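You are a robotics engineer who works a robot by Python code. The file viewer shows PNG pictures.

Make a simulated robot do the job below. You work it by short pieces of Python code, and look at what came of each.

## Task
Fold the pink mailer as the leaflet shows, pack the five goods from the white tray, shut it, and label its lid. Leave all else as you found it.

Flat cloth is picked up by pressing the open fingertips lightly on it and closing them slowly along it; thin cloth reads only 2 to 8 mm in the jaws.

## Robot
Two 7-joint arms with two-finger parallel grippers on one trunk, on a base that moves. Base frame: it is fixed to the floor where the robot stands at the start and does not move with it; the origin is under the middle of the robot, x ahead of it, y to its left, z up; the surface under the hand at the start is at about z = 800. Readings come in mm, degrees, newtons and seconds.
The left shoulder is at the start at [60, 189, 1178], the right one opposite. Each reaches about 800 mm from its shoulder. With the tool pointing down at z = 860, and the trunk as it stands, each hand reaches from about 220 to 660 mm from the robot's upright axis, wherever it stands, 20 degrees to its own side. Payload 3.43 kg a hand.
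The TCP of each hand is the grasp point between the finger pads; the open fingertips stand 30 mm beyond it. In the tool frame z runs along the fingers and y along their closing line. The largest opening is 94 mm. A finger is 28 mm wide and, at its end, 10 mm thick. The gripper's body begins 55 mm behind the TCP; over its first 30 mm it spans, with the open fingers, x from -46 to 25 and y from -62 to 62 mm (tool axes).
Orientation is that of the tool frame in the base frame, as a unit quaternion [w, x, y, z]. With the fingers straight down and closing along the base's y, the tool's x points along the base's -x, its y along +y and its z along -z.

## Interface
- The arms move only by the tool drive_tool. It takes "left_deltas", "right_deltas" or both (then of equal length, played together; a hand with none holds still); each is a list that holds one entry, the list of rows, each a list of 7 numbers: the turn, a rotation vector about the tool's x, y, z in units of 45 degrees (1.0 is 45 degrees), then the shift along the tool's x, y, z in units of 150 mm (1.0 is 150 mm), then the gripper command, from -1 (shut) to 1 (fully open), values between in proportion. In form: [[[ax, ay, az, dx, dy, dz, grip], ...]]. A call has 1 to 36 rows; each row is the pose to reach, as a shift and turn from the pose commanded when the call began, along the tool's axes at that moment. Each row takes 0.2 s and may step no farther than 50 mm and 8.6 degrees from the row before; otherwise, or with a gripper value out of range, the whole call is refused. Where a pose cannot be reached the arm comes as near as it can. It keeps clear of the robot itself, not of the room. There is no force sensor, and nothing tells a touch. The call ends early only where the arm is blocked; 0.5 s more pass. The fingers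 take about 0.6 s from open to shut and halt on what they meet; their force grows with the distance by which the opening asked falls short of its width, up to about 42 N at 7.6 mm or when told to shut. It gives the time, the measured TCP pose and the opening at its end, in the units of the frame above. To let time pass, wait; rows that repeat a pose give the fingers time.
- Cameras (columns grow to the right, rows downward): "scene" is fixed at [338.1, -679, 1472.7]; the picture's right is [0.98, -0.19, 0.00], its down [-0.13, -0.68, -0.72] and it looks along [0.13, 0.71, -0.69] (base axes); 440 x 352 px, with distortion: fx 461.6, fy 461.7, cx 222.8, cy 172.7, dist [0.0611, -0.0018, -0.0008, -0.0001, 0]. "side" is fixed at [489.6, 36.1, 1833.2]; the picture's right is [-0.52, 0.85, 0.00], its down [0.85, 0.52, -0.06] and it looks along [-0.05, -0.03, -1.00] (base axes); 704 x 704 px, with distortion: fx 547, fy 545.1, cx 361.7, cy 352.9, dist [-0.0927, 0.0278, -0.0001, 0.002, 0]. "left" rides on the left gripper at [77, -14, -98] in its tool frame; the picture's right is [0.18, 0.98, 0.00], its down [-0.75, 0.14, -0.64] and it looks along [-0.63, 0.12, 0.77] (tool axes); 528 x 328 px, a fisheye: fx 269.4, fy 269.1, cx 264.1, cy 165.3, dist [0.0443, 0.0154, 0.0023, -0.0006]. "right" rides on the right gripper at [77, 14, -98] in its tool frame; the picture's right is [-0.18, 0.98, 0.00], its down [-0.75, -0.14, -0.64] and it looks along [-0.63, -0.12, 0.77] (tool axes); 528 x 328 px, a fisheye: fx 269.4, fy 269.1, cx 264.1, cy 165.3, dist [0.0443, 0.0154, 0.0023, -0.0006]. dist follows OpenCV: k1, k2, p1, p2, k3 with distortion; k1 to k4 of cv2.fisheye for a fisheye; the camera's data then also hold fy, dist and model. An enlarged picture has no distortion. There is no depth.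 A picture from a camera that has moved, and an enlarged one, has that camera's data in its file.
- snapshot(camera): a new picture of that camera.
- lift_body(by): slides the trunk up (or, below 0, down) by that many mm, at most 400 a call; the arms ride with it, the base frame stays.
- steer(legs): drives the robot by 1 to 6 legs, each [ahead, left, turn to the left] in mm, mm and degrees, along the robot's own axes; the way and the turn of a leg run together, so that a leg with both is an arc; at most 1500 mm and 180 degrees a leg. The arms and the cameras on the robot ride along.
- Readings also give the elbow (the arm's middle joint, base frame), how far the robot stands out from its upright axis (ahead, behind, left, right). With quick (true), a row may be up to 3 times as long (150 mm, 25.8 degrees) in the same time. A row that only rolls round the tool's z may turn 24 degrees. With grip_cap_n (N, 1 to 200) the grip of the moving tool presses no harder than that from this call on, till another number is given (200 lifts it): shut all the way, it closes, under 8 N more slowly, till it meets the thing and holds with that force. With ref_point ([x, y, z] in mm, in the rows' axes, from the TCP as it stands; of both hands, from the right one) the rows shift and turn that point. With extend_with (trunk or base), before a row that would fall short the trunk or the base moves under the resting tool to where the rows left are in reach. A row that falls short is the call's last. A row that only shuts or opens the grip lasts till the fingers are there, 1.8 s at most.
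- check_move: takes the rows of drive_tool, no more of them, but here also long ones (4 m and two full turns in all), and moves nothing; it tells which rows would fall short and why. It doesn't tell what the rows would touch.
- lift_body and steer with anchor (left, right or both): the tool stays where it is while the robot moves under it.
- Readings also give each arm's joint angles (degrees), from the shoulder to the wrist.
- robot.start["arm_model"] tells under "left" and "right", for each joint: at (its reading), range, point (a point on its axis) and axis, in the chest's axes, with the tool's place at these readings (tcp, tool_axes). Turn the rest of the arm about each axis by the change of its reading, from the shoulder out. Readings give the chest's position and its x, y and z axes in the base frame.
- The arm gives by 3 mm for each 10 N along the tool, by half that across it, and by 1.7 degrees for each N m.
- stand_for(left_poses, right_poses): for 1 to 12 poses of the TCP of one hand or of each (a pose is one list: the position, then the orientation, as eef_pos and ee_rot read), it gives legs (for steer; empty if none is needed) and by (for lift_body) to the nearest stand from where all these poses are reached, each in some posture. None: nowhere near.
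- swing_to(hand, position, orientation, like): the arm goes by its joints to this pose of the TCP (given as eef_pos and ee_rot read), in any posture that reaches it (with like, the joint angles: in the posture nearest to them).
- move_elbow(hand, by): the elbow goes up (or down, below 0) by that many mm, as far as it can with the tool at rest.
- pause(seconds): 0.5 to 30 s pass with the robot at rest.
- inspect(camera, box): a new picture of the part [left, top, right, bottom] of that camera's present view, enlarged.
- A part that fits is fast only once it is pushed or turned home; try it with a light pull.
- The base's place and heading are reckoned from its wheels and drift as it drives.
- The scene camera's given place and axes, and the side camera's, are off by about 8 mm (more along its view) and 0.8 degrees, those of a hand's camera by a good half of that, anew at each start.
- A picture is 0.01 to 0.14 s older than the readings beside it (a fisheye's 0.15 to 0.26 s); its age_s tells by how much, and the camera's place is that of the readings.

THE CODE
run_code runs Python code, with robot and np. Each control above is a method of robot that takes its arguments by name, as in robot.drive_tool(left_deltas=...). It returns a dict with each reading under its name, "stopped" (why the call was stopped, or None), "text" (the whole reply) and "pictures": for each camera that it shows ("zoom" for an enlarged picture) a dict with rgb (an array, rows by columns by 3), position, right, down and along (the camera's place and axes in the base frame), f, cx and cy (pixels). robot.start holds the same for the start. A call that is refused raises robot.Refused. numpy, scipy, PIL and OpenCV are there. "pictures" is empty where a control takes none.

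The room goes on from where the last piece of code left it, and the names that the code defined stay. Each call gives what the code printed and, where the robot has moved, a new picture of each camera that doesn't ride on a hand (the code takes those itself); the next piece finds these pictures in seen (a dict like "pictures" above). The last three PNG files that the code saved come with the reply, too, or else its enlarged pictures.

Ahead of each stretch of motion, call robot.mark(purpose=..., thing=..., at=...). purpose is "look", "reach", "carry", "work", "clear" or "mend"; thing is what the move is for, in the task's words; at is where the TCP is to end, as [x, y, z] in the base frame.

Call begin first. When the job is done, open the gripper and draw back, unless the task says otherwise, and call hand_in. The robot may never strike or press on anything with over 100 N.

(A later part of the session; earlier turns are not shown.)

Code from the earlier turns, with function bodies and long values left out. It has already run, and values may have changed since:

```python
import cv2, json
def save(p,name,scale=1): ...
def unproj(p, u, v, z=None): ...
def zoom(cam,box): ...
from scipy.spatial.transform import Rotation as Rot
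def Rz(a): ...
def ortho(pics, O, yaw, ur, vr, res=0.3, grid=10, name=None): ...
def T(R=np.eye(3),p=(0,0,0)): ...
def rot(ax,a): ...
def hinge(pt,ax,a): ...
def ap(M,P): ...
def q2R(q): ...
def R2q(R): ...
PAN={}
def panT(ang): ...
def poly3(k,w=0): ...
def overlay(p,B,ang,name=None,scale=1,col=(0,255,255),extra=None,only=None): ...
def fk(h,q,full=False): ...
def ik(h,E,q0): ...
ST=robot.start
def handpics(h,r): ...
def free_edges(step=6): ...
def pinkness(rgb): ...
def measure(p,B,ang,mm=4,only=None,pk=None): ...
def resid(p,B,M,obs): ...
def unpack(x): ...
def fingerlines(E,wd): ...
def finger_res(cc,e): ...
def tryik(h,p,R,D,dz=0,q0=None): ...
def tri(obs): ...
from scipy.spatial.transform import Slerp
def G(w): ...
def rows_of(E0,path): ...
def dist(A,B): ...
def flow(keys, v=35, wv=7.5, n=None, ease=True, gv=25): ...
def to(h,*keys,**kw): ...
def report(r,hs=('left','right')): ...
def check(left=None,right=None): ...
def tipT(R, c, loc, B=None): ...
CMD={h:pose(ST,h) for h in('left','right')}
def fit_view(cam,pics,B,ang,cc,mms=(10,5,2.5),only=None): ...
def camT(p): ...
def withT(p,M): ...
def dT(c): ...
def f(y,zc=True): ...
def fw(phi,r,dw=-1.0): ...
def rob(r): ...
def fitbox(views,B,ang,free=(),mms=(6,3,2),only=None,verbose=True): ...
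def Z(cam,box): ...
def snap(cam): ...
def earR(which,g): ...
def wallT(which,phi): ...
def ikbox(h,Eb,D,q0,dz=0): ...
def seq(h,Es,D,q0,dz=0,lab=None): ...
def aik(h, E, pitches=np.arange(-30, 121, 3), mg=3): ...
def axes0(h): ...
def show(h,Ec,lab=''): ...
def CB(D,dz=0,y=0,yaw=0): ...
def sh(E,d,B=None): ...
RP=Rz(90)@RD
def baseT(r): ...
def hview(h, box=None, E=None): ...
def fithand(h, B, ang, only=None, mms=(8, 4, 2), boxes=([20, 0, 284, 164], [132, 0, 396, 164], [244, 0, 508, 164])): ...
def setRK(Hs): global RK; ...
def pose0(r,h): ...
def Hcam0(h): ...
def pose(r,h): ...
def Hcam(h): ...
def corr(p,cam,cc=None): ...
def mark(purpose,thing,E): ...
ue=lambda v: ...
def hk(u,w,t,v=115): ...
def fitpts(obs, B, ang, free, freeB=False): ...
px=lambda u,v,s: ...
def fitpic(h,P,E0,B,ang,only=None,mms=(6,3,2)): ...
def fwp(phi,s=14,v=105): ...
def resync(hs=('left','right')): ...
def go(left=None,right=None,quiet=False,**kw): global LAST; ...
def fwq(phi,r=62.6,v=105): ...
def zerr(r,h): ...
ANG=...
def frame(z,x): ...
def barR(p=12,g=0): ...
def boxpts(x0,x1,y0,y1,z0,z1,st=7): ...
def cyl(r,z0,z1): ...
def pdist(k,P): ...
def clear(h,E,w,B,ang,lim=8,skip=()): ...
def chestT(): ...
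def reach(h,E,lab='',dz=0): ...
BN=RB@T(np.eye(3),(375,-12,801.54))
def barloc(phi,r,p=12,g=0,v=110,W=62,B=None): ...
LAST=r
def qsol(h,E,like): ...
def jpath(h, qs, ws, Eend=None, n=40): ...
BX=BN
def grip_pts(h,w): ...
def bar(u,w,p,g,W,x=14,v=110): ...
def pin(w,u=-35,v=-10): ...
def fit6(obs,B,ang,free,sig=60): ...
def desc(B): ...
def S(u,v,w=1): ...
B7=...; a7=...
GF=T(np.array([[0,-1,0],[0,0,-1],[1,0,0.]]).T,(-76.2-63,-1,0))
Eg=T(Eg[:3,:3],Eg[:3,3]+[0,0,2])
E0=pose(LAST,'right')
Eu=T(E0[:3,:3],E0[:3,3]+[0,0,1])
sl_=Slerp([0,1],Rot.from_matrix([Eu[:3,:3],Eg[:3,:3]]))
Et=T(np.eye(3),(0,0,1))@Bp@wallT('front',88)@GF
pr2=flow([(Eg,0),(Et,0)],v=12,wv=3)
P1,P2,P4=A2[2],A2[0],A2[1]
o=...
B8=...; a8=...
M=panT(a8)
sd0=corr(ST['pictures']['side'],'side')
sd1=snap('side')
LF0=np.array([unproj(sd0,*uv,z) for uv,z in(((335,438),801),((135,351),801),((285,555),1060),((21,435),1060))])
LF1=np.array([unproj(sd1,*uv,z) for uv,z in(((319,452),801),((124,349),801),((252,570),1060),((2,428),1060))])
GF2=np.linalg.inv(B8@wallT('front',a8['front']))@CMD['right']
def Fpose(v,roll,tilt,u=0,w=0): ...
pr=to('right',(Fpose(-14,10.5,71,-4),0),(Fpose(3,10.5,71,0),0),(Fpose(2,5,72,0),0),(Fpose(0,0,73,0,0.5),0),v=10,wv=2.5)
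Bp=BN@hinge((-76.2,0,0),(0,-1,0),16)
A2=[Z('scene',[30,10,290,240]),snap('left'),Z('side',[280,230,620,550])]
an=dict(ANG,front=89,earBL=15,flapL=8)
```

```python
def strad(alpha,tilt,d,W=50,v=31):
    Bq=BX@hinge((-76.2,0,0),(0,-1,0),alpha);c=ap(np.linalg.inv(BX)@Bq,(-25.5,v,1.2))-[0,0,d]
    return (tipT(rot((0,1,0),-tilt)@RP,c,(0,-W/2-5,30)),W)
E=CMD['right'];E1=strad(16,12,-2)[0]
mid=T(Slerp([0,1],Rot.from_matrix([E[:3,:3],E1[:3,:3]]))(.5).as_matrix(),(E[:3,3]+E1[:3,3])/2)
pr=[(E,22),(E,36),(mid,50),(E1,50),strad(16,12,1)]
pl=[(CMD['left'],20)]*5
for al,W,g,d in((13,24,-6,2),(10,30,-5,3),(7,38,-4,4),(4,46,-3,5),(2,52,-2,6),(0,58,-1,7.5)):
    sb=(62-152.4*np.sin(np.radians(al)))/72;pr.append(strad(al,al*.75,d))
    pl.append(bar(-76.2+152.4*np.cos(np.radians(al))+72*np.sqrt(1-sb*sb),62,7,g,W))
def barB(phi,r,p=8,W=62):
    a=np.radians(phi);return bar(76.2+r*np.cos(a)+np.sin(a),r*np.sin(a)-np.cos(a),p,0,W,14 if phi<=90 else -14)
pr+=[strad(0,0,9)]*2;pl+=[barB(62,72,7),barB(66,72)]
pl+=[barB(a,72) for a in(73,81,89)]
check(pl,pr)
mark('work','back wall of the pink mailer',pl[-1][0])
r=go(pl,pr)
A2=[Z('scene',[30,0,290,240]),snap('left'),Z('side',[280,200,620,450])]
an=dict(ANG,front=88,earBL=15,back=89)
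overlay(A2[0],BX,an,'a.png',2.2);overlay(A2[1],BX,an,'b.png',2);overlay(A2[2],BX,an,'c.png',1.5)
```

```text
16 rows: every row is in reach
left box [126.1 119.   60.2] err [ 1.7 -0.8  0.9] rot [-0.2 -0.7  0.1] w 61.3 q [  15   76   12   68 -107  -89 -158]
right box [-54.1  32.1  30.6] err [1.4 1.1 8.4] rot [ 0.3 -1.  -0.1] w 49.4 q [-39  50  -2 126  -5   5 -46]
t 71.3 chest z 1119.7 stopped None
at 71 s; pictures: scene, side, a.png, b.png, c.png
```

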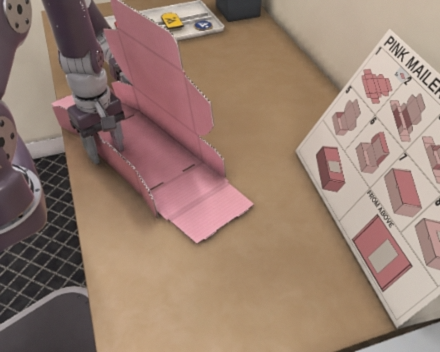

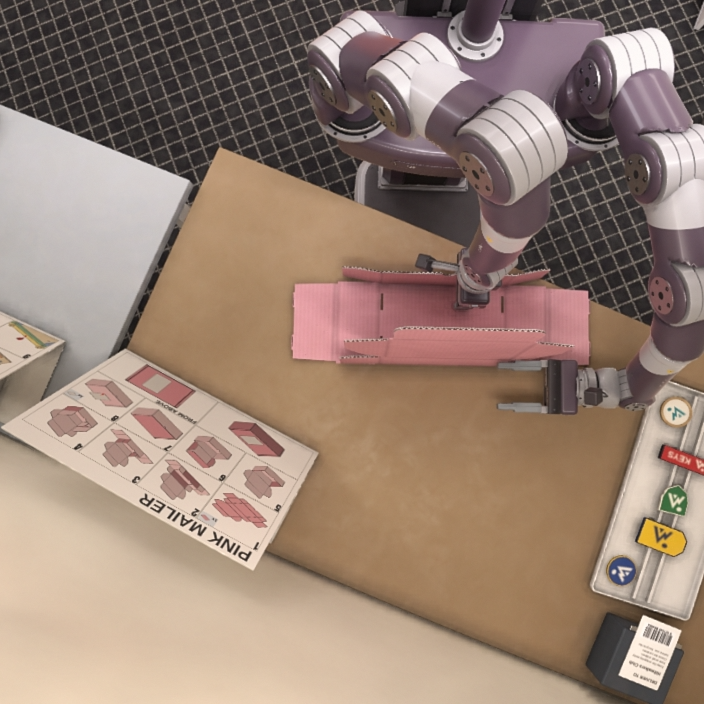

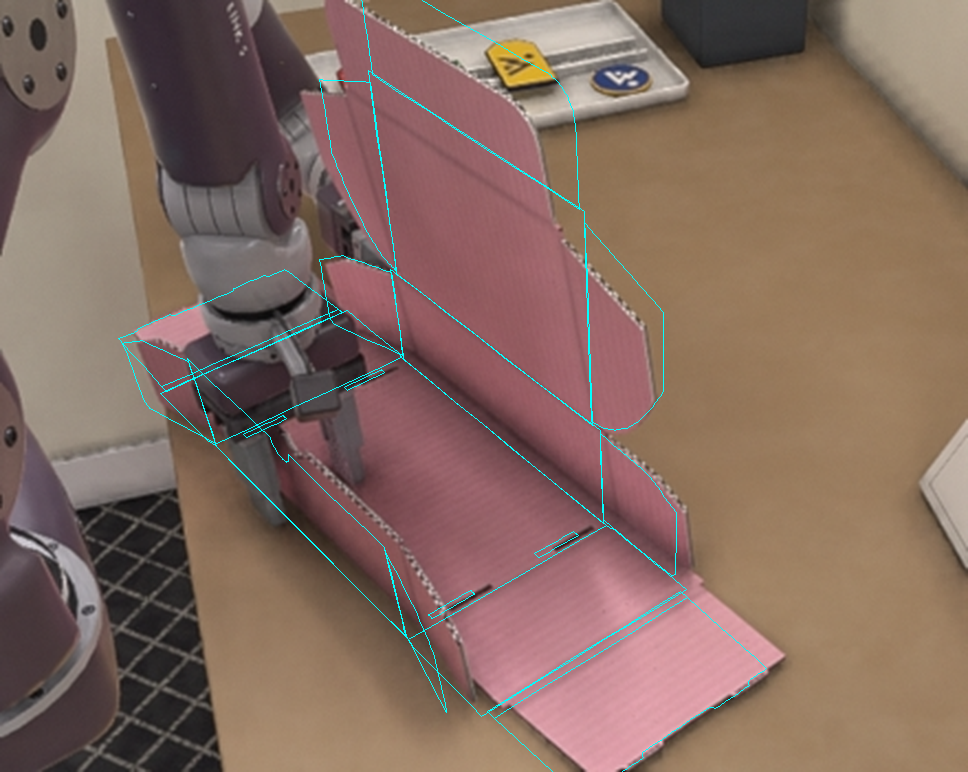

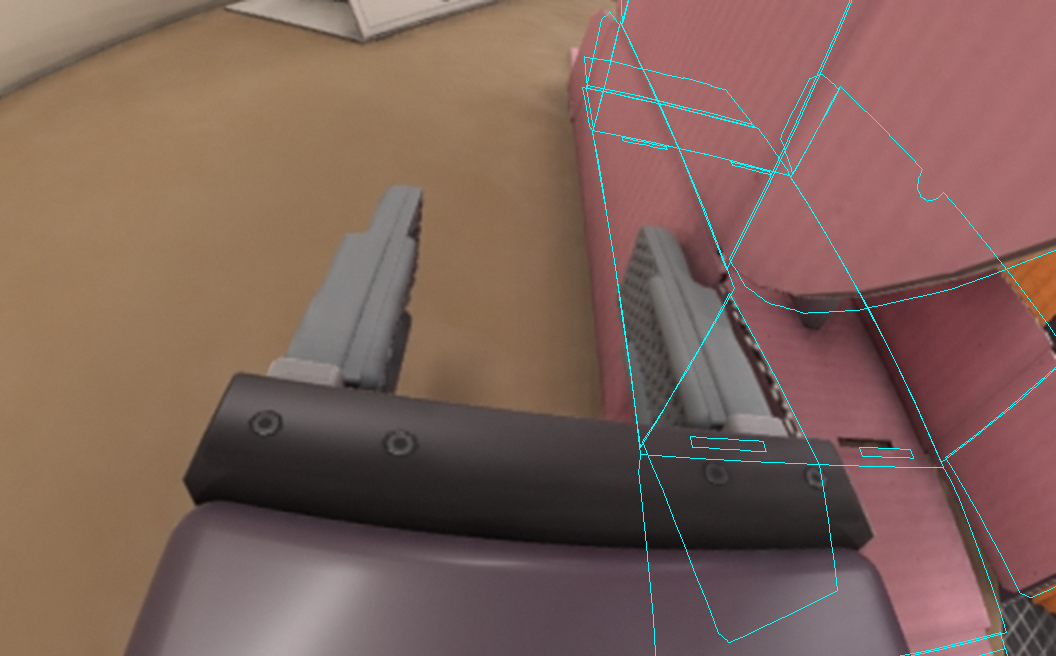

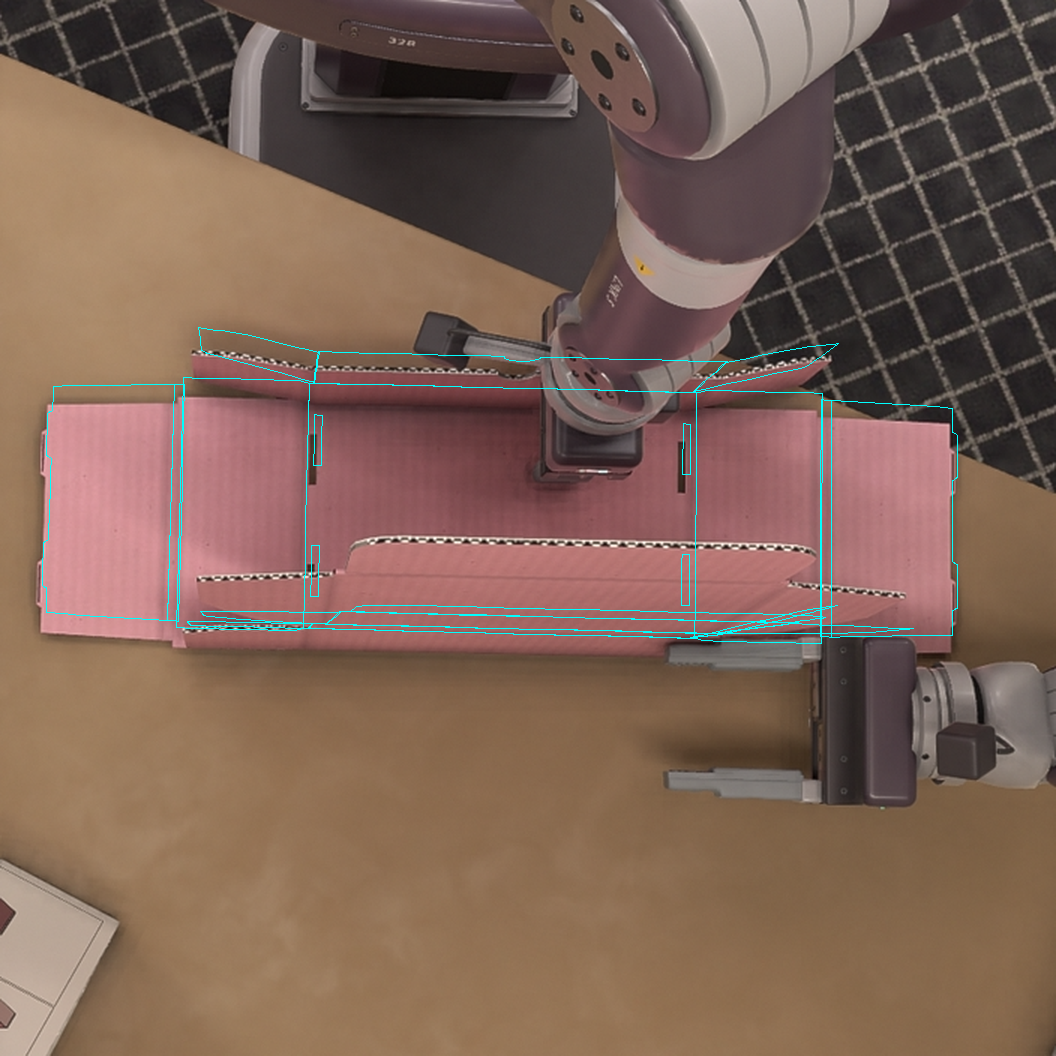

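```python
P2,P4,P1=A2
o=[(P1,'innerR',S(-71.2,-281.5),px(49,405,1.5)),(P1,'innerR',S(71.2,-281.5),px(42,631,1.5)),(P1,'innerL',S(-71.2,281.5),px(949,424,1.5)),(P1,'innerL',S(71.2,281.5),px(950,652,1.5)),(P1,'floor',S(-25,115),px(682,491,1.5)),(P1,'floor',S(-25,-115),px(313,484,1.5)),
(P2,'innerR',S(71.2,-281.5),px(784,657,2.2)),(P1,'flapR',S(274.5,-179,0),px(198,579,1.5)),(P1,'flapL',S(274.5,179,0),px(905,596,1.5)),(P1,'lid',S(306,-111,0),px(337,571,1.5)),(P1,'tuck',S(376.7,-84,0),px(390,541,1.5)),(P2,'flapR',S(274.5,-179,0),px(646,328,2.2)),
(P2,'back',S(155,-118.7,0),px(602,432,2.2)),(P2,'earBR',S(136.3,-191.3,0),px(686,508,2.2)),(P2,'earBL',S(136.3,191.3,0),px(324,261,2.2)),(P1,'earFR',S(-136.3,-191.3,0),px(193,353,1.5)),(P1,'front',S(-154.5,-118.7,0),px(314,368,1.5)),(P1,'earFL',S(-136.3,191.3,0),px(830,358,1.5))]
BX,ANG=fitpts(o,BX,dict(an,back=99),['front','back','lid','tuck','earBL','earBR','earFL','earFR','flapL','flapR'],True);desc(BX)
print('left back face in box',ap(np.linalg.inv(BX)@CMD['left'],[(14,46,8),(-14,46,8)]))
def barO(phi,r,p=8,W=62):
    # contact on the finger's lower back edge
    a=np.radians(phi);return bar(76.2+r*np.cos(a)+np.sin(a),r*np.sin(a)-np.cos(a),p,0,W,-14,108)
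pl=[barO(104,46),barO(110,48,9),barO(116,51,10),barO(121,53,11),barO(125,55,11)]
check(pl);print(clear('right',pose(LAST,'right'),50,BX,dict(ANG,back=115),10))
r=go(pl)
A2=[Z('scene',[30,0,290,240]),snap('left'),Z('side',[280,200,620,450])]
an=dict(ANG,back=125,lid=-20)
overlay(A2[0],BX,an,'a.png',2.2);overlay(A2[1],BX,an,'b.png',2);overlay(A2[2],BX,an,'c.png',1.5)
```

```text
{'front': np.float64(86.8), 'back': np.float64(97.5), 'lid': np.float64(-0.9), 'tuck': np.float64(-0.4), 'earBL': np.float64(14.0), 'earBR': np.float64(-3.0), 'earFL': np.float64(-14.6), 'earFR': np.float64(-10.2), 'flapL': np.float64(0.0), 'flapR': np.float64(0.3)} [310.5 105.3  29.8] res mm [-0.6 -0.2 -0.4  0.6 -0.3 -0.1 -0.3 -0.3 -0.2  0.4 -0.2 -0.2  0.3  1.6 -0.6  0.5  1.4 -0.1 -1.  -0.   6.2  0.  -0.7  0.   0.7  1.   0.9  1.2  1.3  1.6 -0.9
 -0.2 -0.6  0.2  1.4 -0.4]
pose in BN: pos [11.  -2.7  0. ] yaw,pitch(up at back),roll(left up) [ 0.2 -0.   0. ]
left back face in box [[ 67.79 112.47  71.97]
 [ 67.8  116.37  44.24]]
5 rows: every row is in reach
tip+/table 1, fing+/front 7, carr+/front 9, tip-/table 2, tip-/floor -0, rail/front 8, wrist/lid 4, wrist/tuck -1
left box [ 96.7 115.2  63.6] err [5.3 2.  2.7] rot [ 0.3 -1.4 -0.1] w 59.5 q [  15   70   15   75 -108  -84 -162]
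right box [-64.8  34.2  34.1] err [ 1.6  0.3 11.9] rot [ 0.7 -1.3  0.2] w 48.9 q [-39  49  -2 127  -4   5 -47]
t 72.7 chest z 1119.9 stopped None
at 73 s; pictures: scene, side, a.png, b.png, c.png
```

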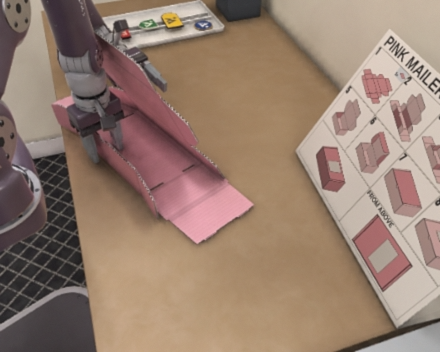

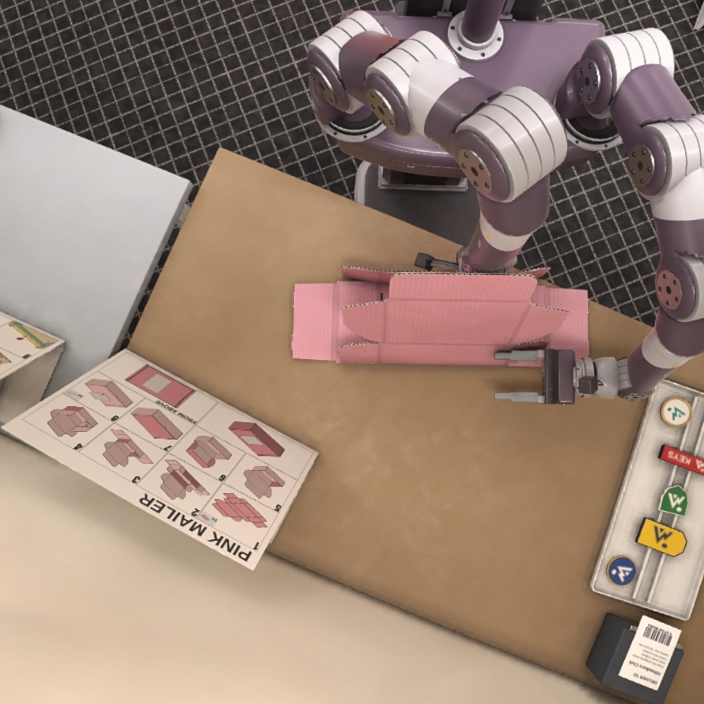

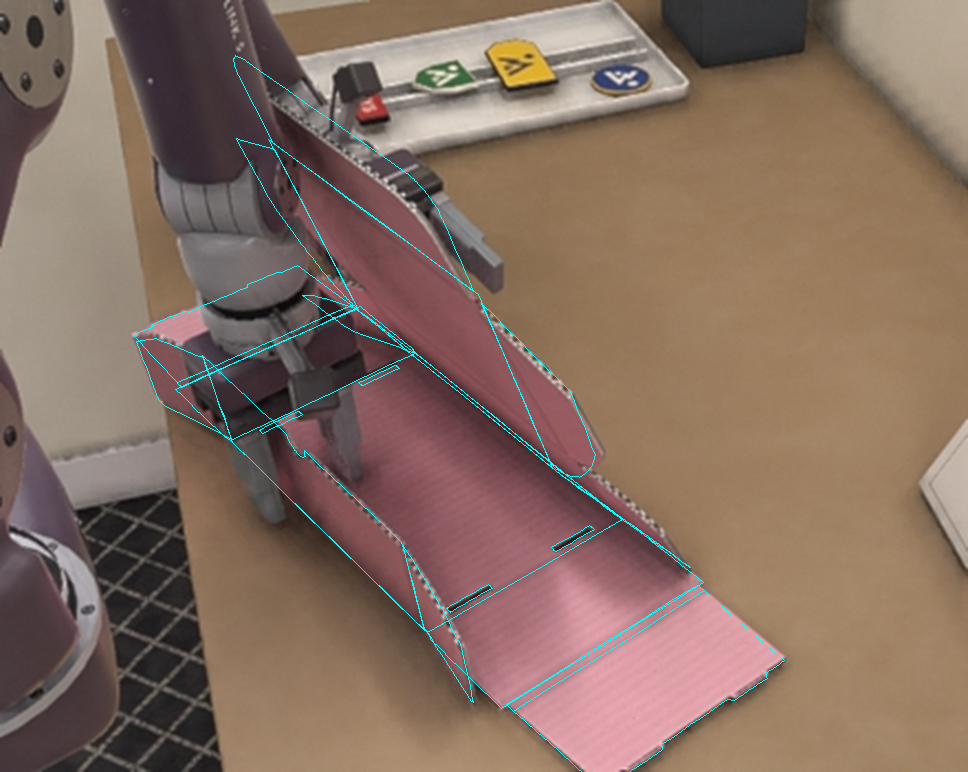

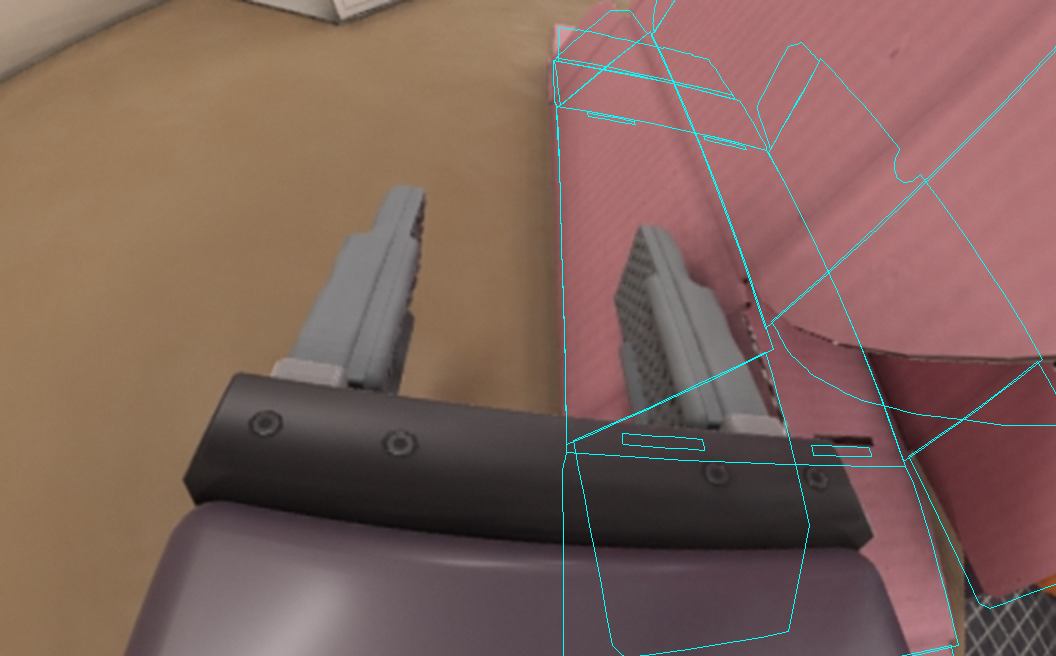

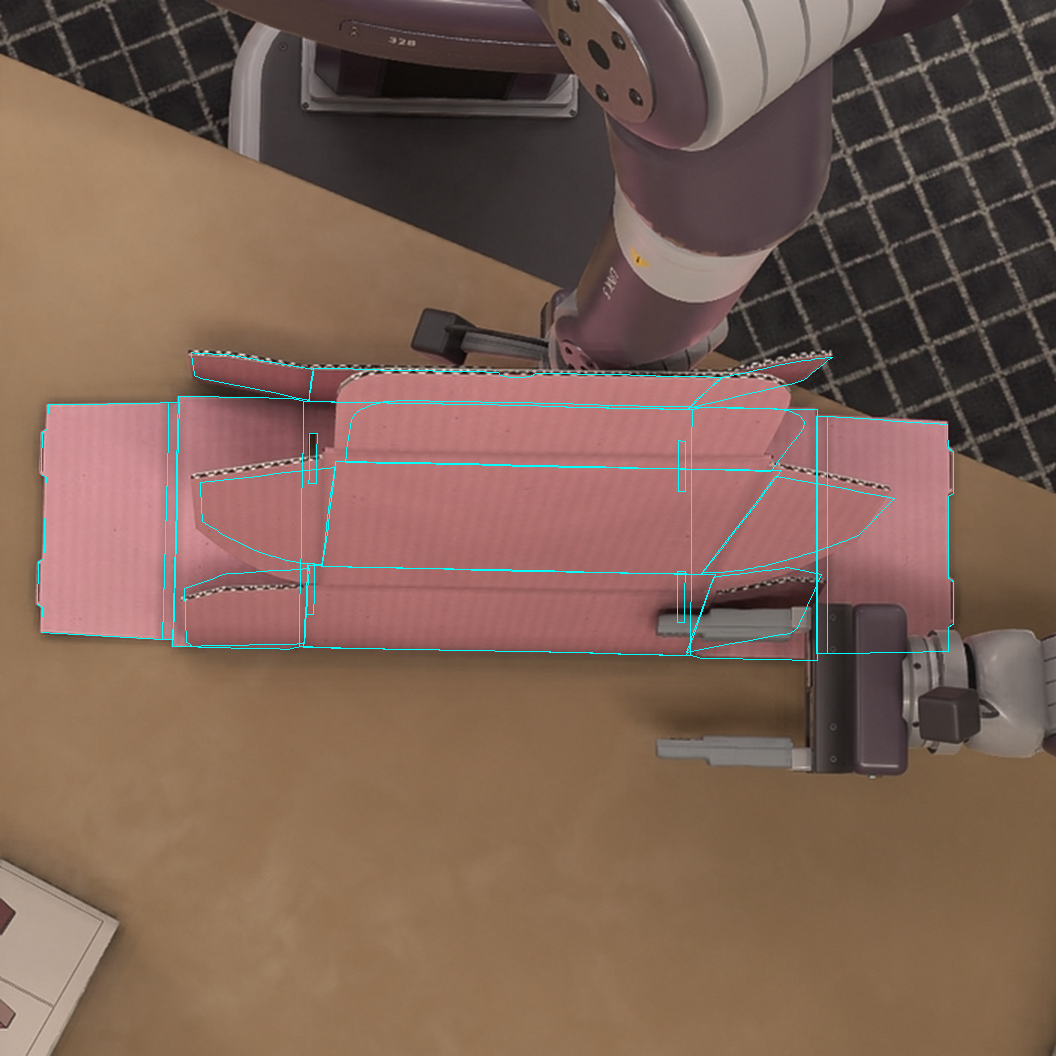

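```python
save(zoom('scene',[135,185,185,230]),'a.png',2.2)
save(zoom('scene',[190,150,250,200]),'b.png',2.2)
save(snap('right'),'c.png',2)
```

```text
at 73 s; pictures: a.png, b.png, c.png
```

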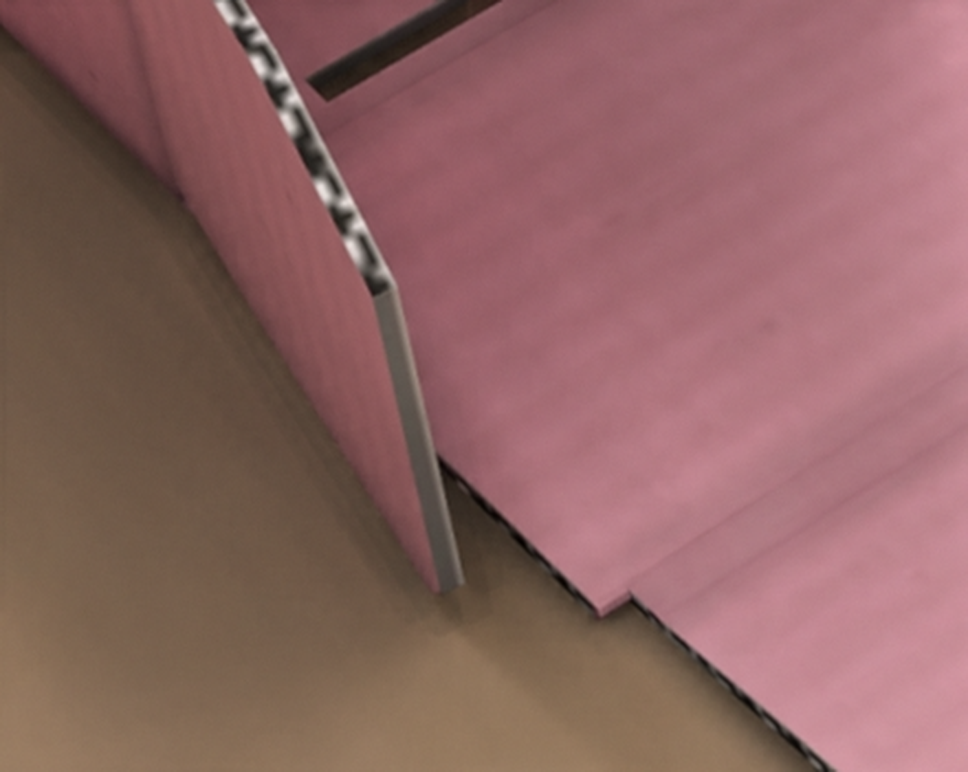

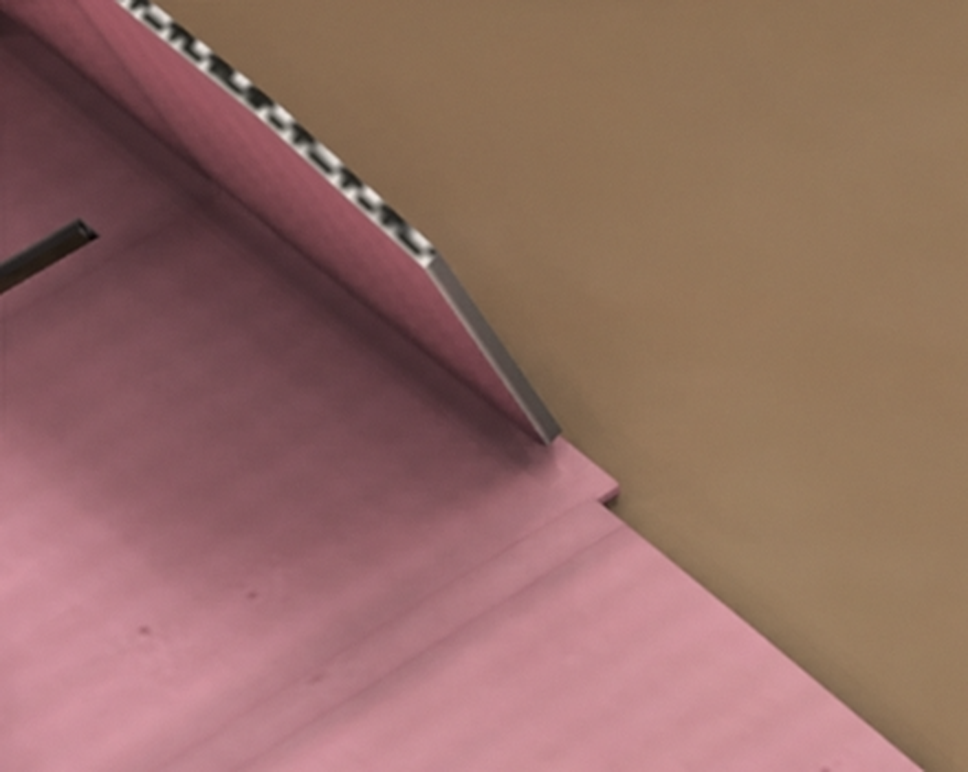

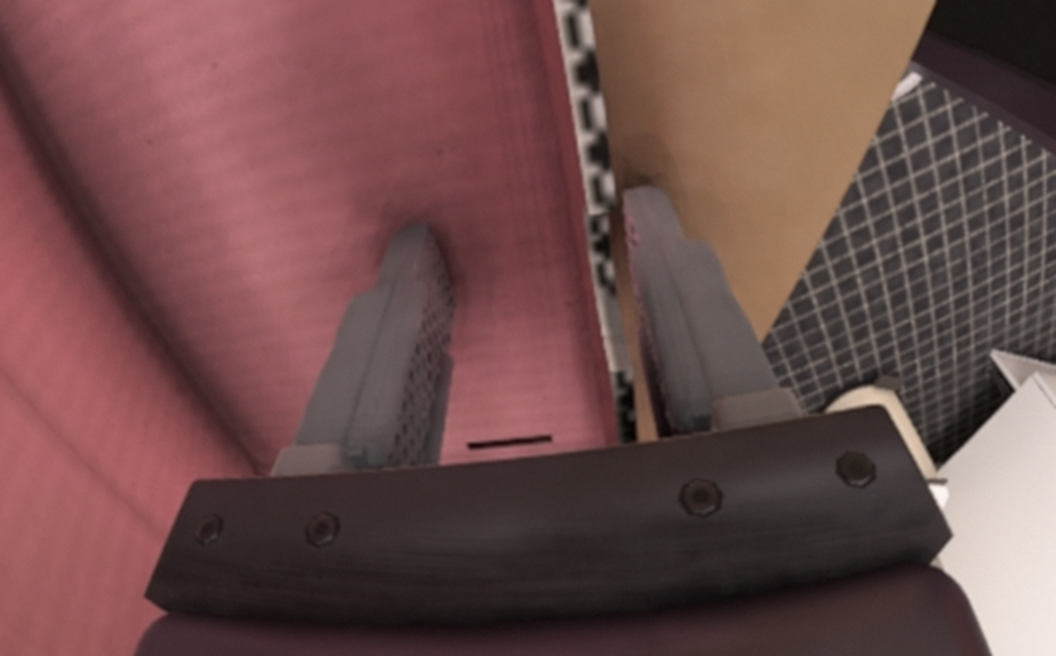

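```python
def shiftpx(a,b,box):
    l,t,r_,bb=box;A=cv2.cvtColor(a['rgb'][t:bb,l:r_].astype(np.uint8),cv2.COLOR_RGB2GRAY).astype(np.float32);B_=cv2.cvtColor(b['rgb'][t:bb,l:r_].astype(np.uint8),cv2.COLOR_RGB2GRAY).astype(np.float32)
    return np.round(cv2.phaseCorrelate(A,B_,cv2.createHanningWindow(A.shape[::-1],cv2.CV_32F))[0],2)
za=Z('side',[480,330,600,450]);print('mm/px',970/za['f'])
for t in(4,6):
    r=robot.pause(seconds=t);LAST=r;report(r)
    zb=Z('side',[480,330,600,450]);print('finger',shiftpx(za,zb,(60,90,300,220)),'body',shiftpx(za,zb,(380,100,620,460)))
save(zb,'a.png')
```

```text
mm/px 0.31167662746610114
left box [ 96.1 114.3  63.4] err [4.6 1.1 2.5] rot [ 0.3 -1.1 -0.4] w 60.1 q [  15   70   15   75 -108  -84 -162]
right box [-65.1  34.1  33.9] err [ 1.4  0.2 11.7] rot [ 0.6 -1.4  0.2] w 49.4 q [-39  49  -2 127  -4   5 -47]
t 76.7 chest z 1119.8 stopped None
finger [-2.82 -4.57] body [-3.55 -2.92]
left box [ 96.2 114.2  63.9] err [4.7 1.  3. ] rot [ 0.2 -1.  -0.3] w 60.2 q [  15   70   16   75 -108  -84 -163]
right box [-66.4  34.1  34.2] err [-0.   0.2 12. ] rot [ 0.4 -1.2  0.1] w 49.1 q [-39  49  -2 126  -5   5 -46]
t 82.7 chest z 1119.8 stopped None
finger [-4.27 -8.64] body [-5.28 -7.21]
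at 83 s; pictures: scene, side, a.png
```

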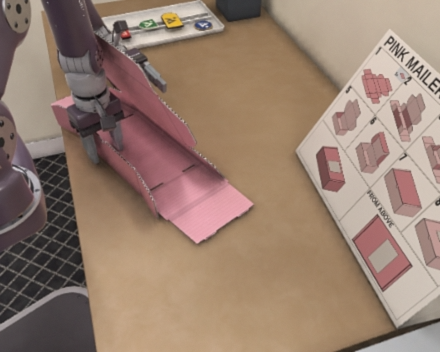

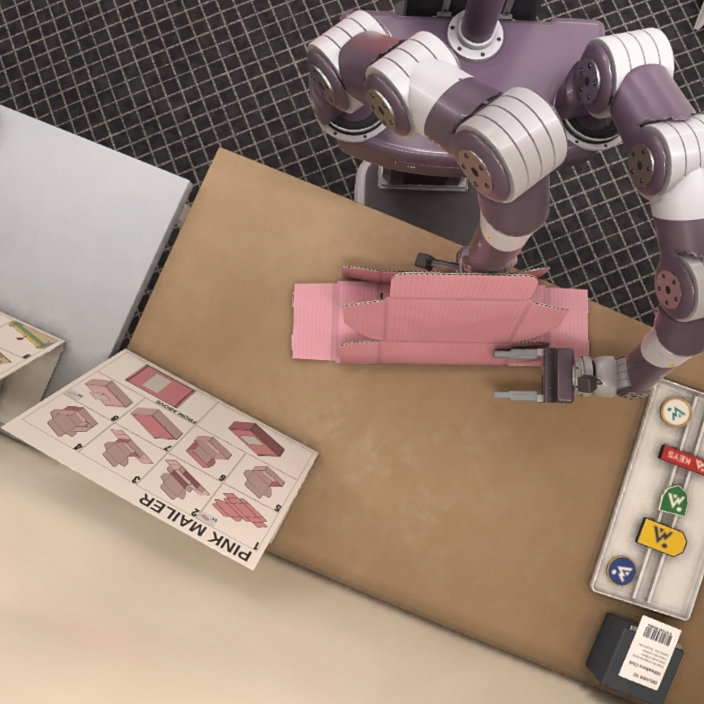

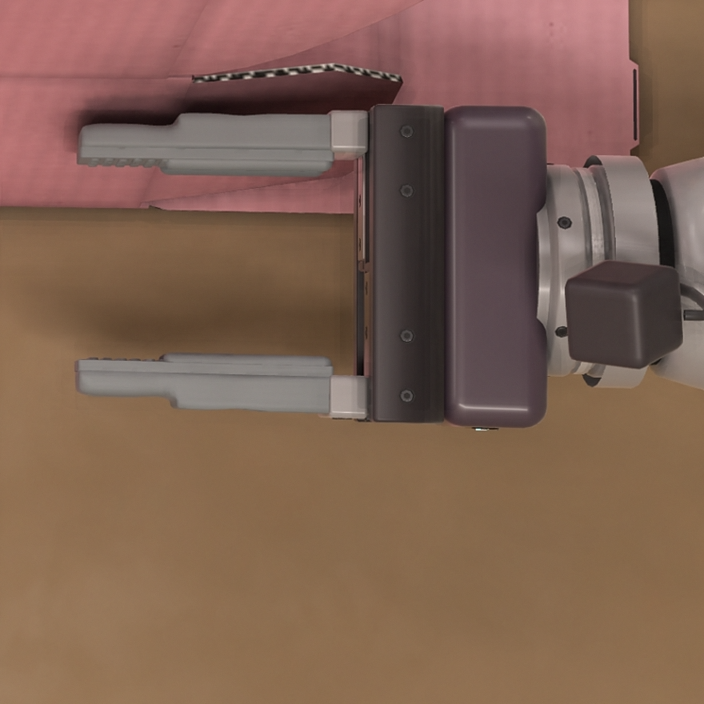

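```python
pl=[barO(118,53,10),barO(108,50,9),barO(97,47),bar(80,72,8,0,62,14,112),bar(92,71,8,0,62,14,112),bar(102,69,8,0,62,14,112)]
mark('clear','back wall of the pink mailer',pl[-1][0])
r=go(pl)
A2=[Z('scene',[30,0,290,240]),snap('left'),Z('side',[280,200,620,450])]
an=dict(ANG,back=80,lid=-3)
overlay(A2[0],BX,an,'a.png',2.2);overlay(A2[1],BX,an,'b.png',2);overlay(A2[2],BX,an,'c.png',1.5)
```

```text
left box [146.3 120.6  56.7] err [-1.7 -1.3  0.4] rot [ 0.1 -0.  -0.3] w 62.3 q [  14   83    8   58 -106  -90 -150]
right box [-65.2  34.4  30.1] err [1.2 0.5 7.9] rot [ 0.1 -1.   0.2] w 49.4 q [-39  50  -2 126  -5   6 -46]
t 85.0 chest z 1118.2 stopped None
at 85 s; pictures: scene, side, a.png, b.png, c.png
```

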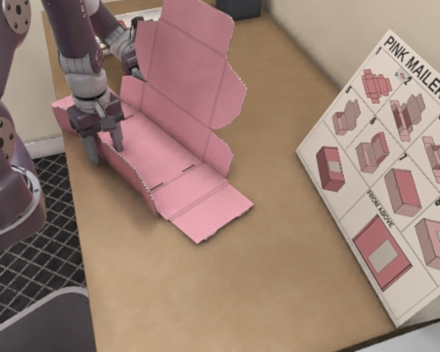

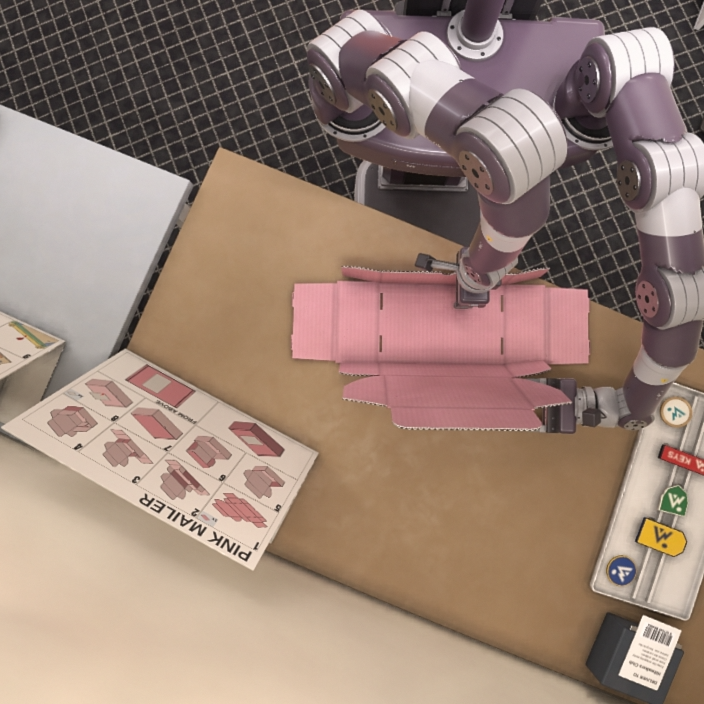

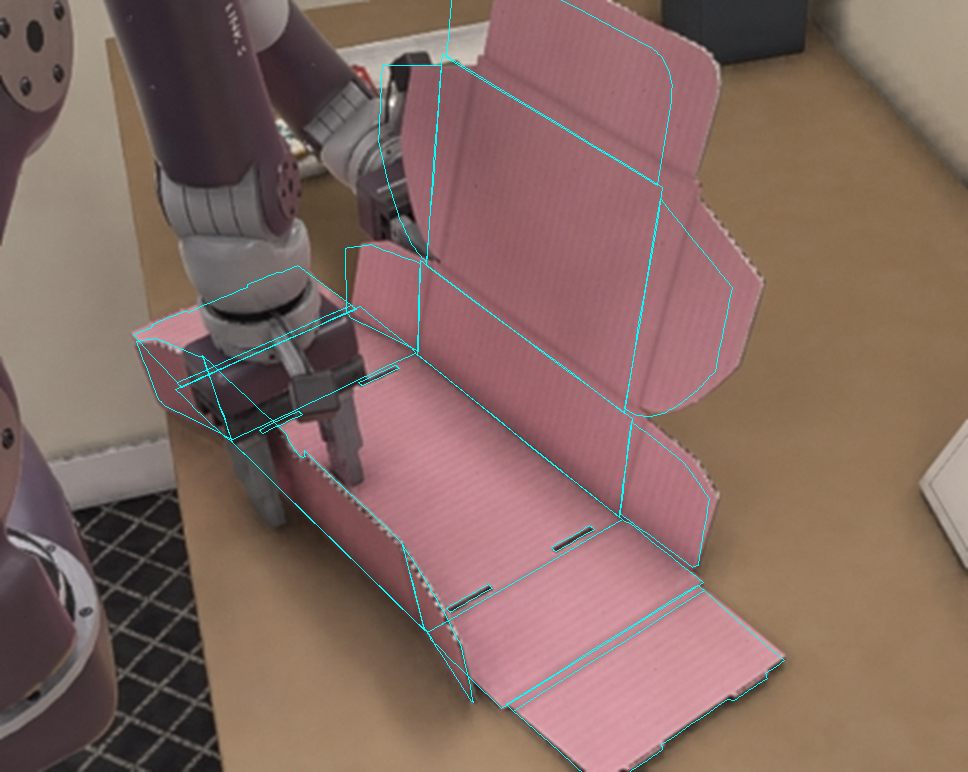

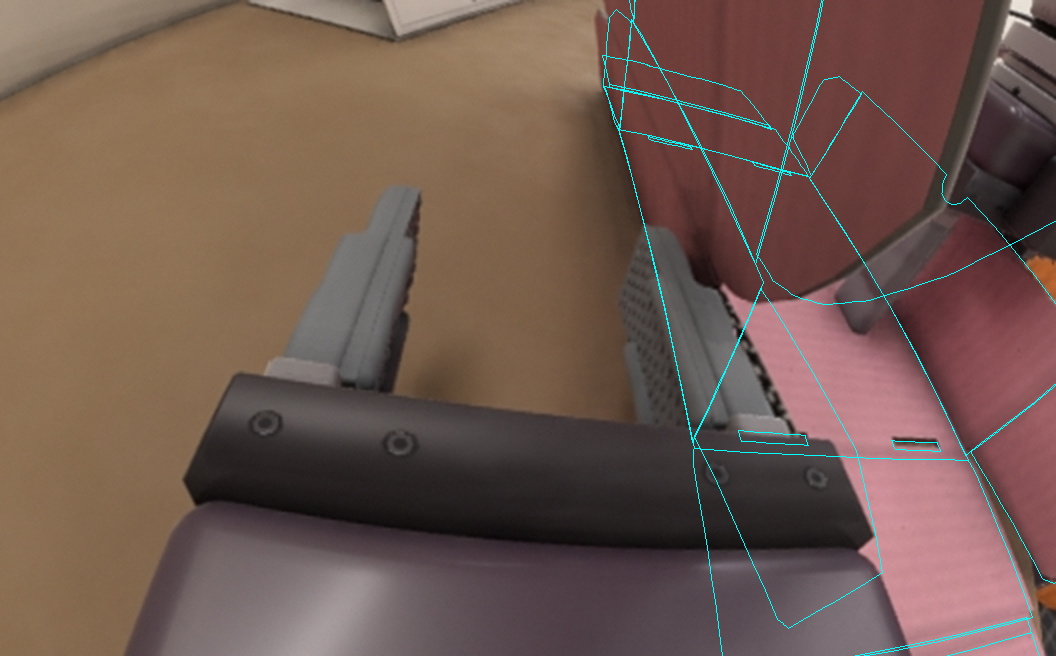

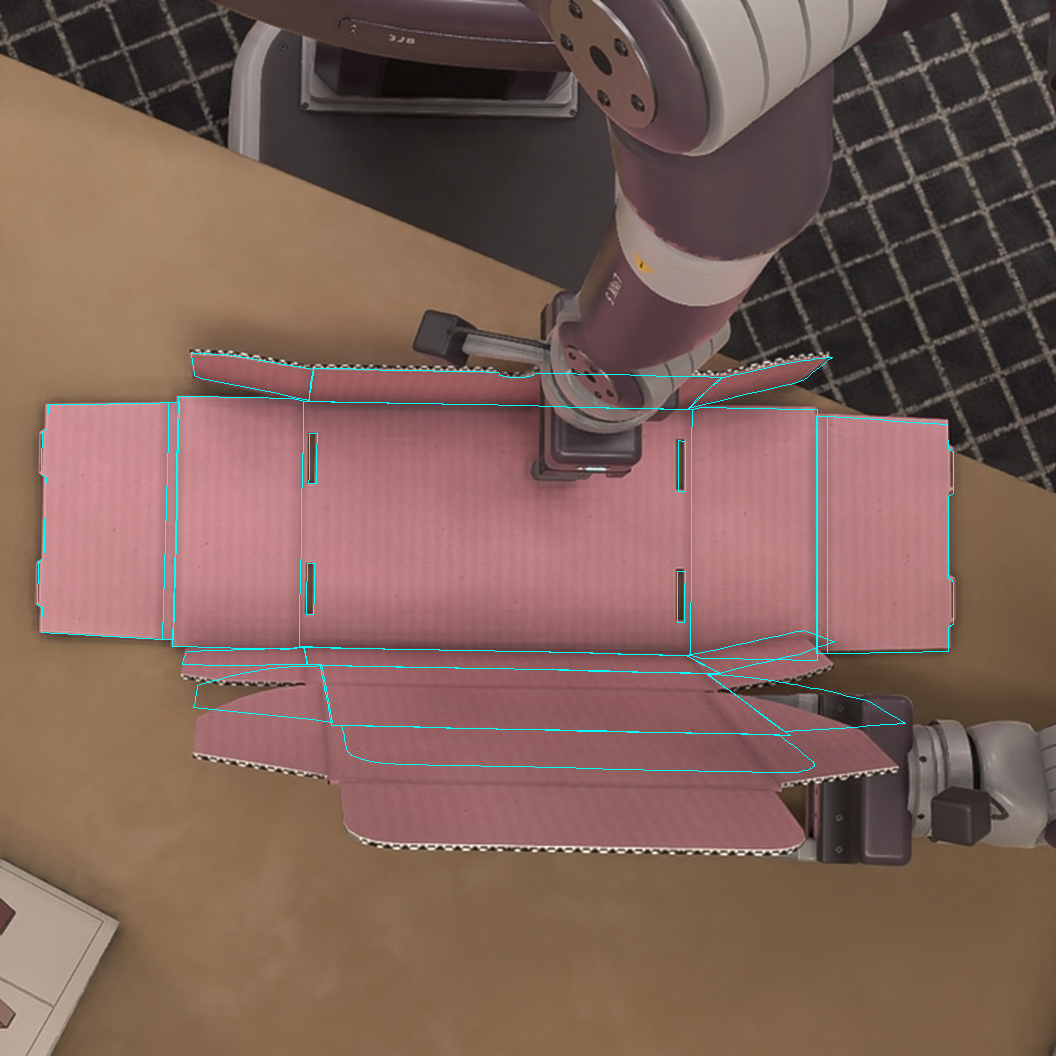

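```python
src11=r'''
def grip_pts(h,w):
    s=-1 if h=='left' else 1;g={}
    for k,n in((1,'+'),(-1,'-')):
        g['tip'+n]=boxpts(-14,14,k*w/2,k*(w/2+10),0,30,4);g['fing'+n]=boxpts(-14.5,14.5,k*(w/2-2),k*(w/2+15),-46,0,5);g['carr'+n]=boxpts(-16,16,k*(w/2+3),k*(w/2+16),-62,-46)
    g['rail']=boxpts(-25,25,-47,47,-80,-55);g['body']=boxpts(-25,25,-49,49,-111,-80);g['hous']=boxpts(-46,-25,-20,20,-105,-62)
    g['wrist']=np.vstack([cyl(36,-145,-111),cyl(42,-185,-145),cyl(52,-235,-185)]);g['cam']=np.vstack([boxpts(62,98,s*14-16,s*14+16,-125,-88),boxpts(35,70,-8,8,-128,-108)])
    return g
def inpoly(k,P):
    poly=np.array(PAN[k][3]);A=poly;Bq=np.roll(poly,-1,0);d=Bq-A;y=P[:,1:2]
    c=((A[:,1]>y)!=(Bq[:,1]>y))&(P[:,0:1]<A[:,0]+(y-A[:,1])*d[:,0]/np.where(d[:,1]==0,1e-9,d[:,1]));return c.sum(1)%2==1
def touch(h,R,W,k,ang,pt,gap=0,side=-1,loc=(0,0,30),B=None,parts=('tip','fing')):
    # hand (R in the box frame) whose point loc is over pt of panel k and whose fingers just touch its outer (side=-1) or inner face
    B=BX if B is None else B;M=B@panT(ang)[k];Rw=B[:3,:3]@R
    E=T(Rw,ap(M,(pt[0],pt[1],0))-Rw@np.array(loc,float))
    P=np.vstack([v for n,v in grip_pts(h,W).items() if n.startswith(parts)]);Q=ap(np.linalg.inv(M)@E,P);m=inpoly(k,Q)
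    d=(1.2+gap)-(side*Q[m,2]).min()
    return T(Rw,E[:3,3]+M[:3,2]*side*d),W
'''
exec(src11)
ANG.update(back=70,lid=-2,earBL=6)
def sideR_(s,p,g=0,roll=0):
    # hand pointing inward from side s (1 left, -1 right), pitched p below level, turned g toward the robot
    p,g=np.radians(p),np.radians(g);return frame((-np.sin(g)*np.cos(p),-s*np.cos(g)*np.cos(p),-np.sin(p)),(0,0,1))@Rz(roll)
E1=touch('left',sideR_(1,28,0),0,'earBL',dict(ANG,back=58),(76.2+38,117+54),6)
pl=to('left',(sh(CMD['left'],(6,30,0)),45),E1,v=22)
for E,w in pl: print((np.linalg.inv(BX)@E)[:3,3].round(0),clear('left',E,w,BX,dict(ANG,back=62),6),end=' ; ')
check(pl)
mark('reach','back-left ear of the pink mailer',E1[0])
r=go(pl)
A2=[Z('scene',[30,0,290,240]),snap('left'),Z('side',[280,220,620,470])]
overlay(A2[0],BX,ANG,'a.png',2.2);overlay(A2[1],BX,ANG,'b.png',2);overlay(A2[2],BX,ANG,'c.png',1.5)
```

```text
[152. 134.  56.] tip+/back 1, tip+/lid 1, tip+/earBL 3, tip+/flapL 2, fing+/earBL -1, fing+/flapL 5 ; [154. 152.  56.]  ; [149. 166.  54.]  ; [138. 181.  48.]  ; [122. 195.  39.]  ; [114. 200.  35.] fing+/earBL 5 ; 6 rows: every row is in reach
left box [112.6 199.1  35.2] err [-1.1 -0.9 -0.3] rot [-0.3 -0.2 -0.2] w 0.0 q [  22   71   13   68 -122  -75 -154]
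right box [-65.2  34.4  30.1] err [1.2 0.5 7.9] rot [-0.  -1.1  0.2] w 49.4 q [-39  50  -2 126  -6   6 -45]
t 86.7 chest z 1118.1 stopped None
at 87 s; pictures: scene, side, a.png, b.png, c.png
```

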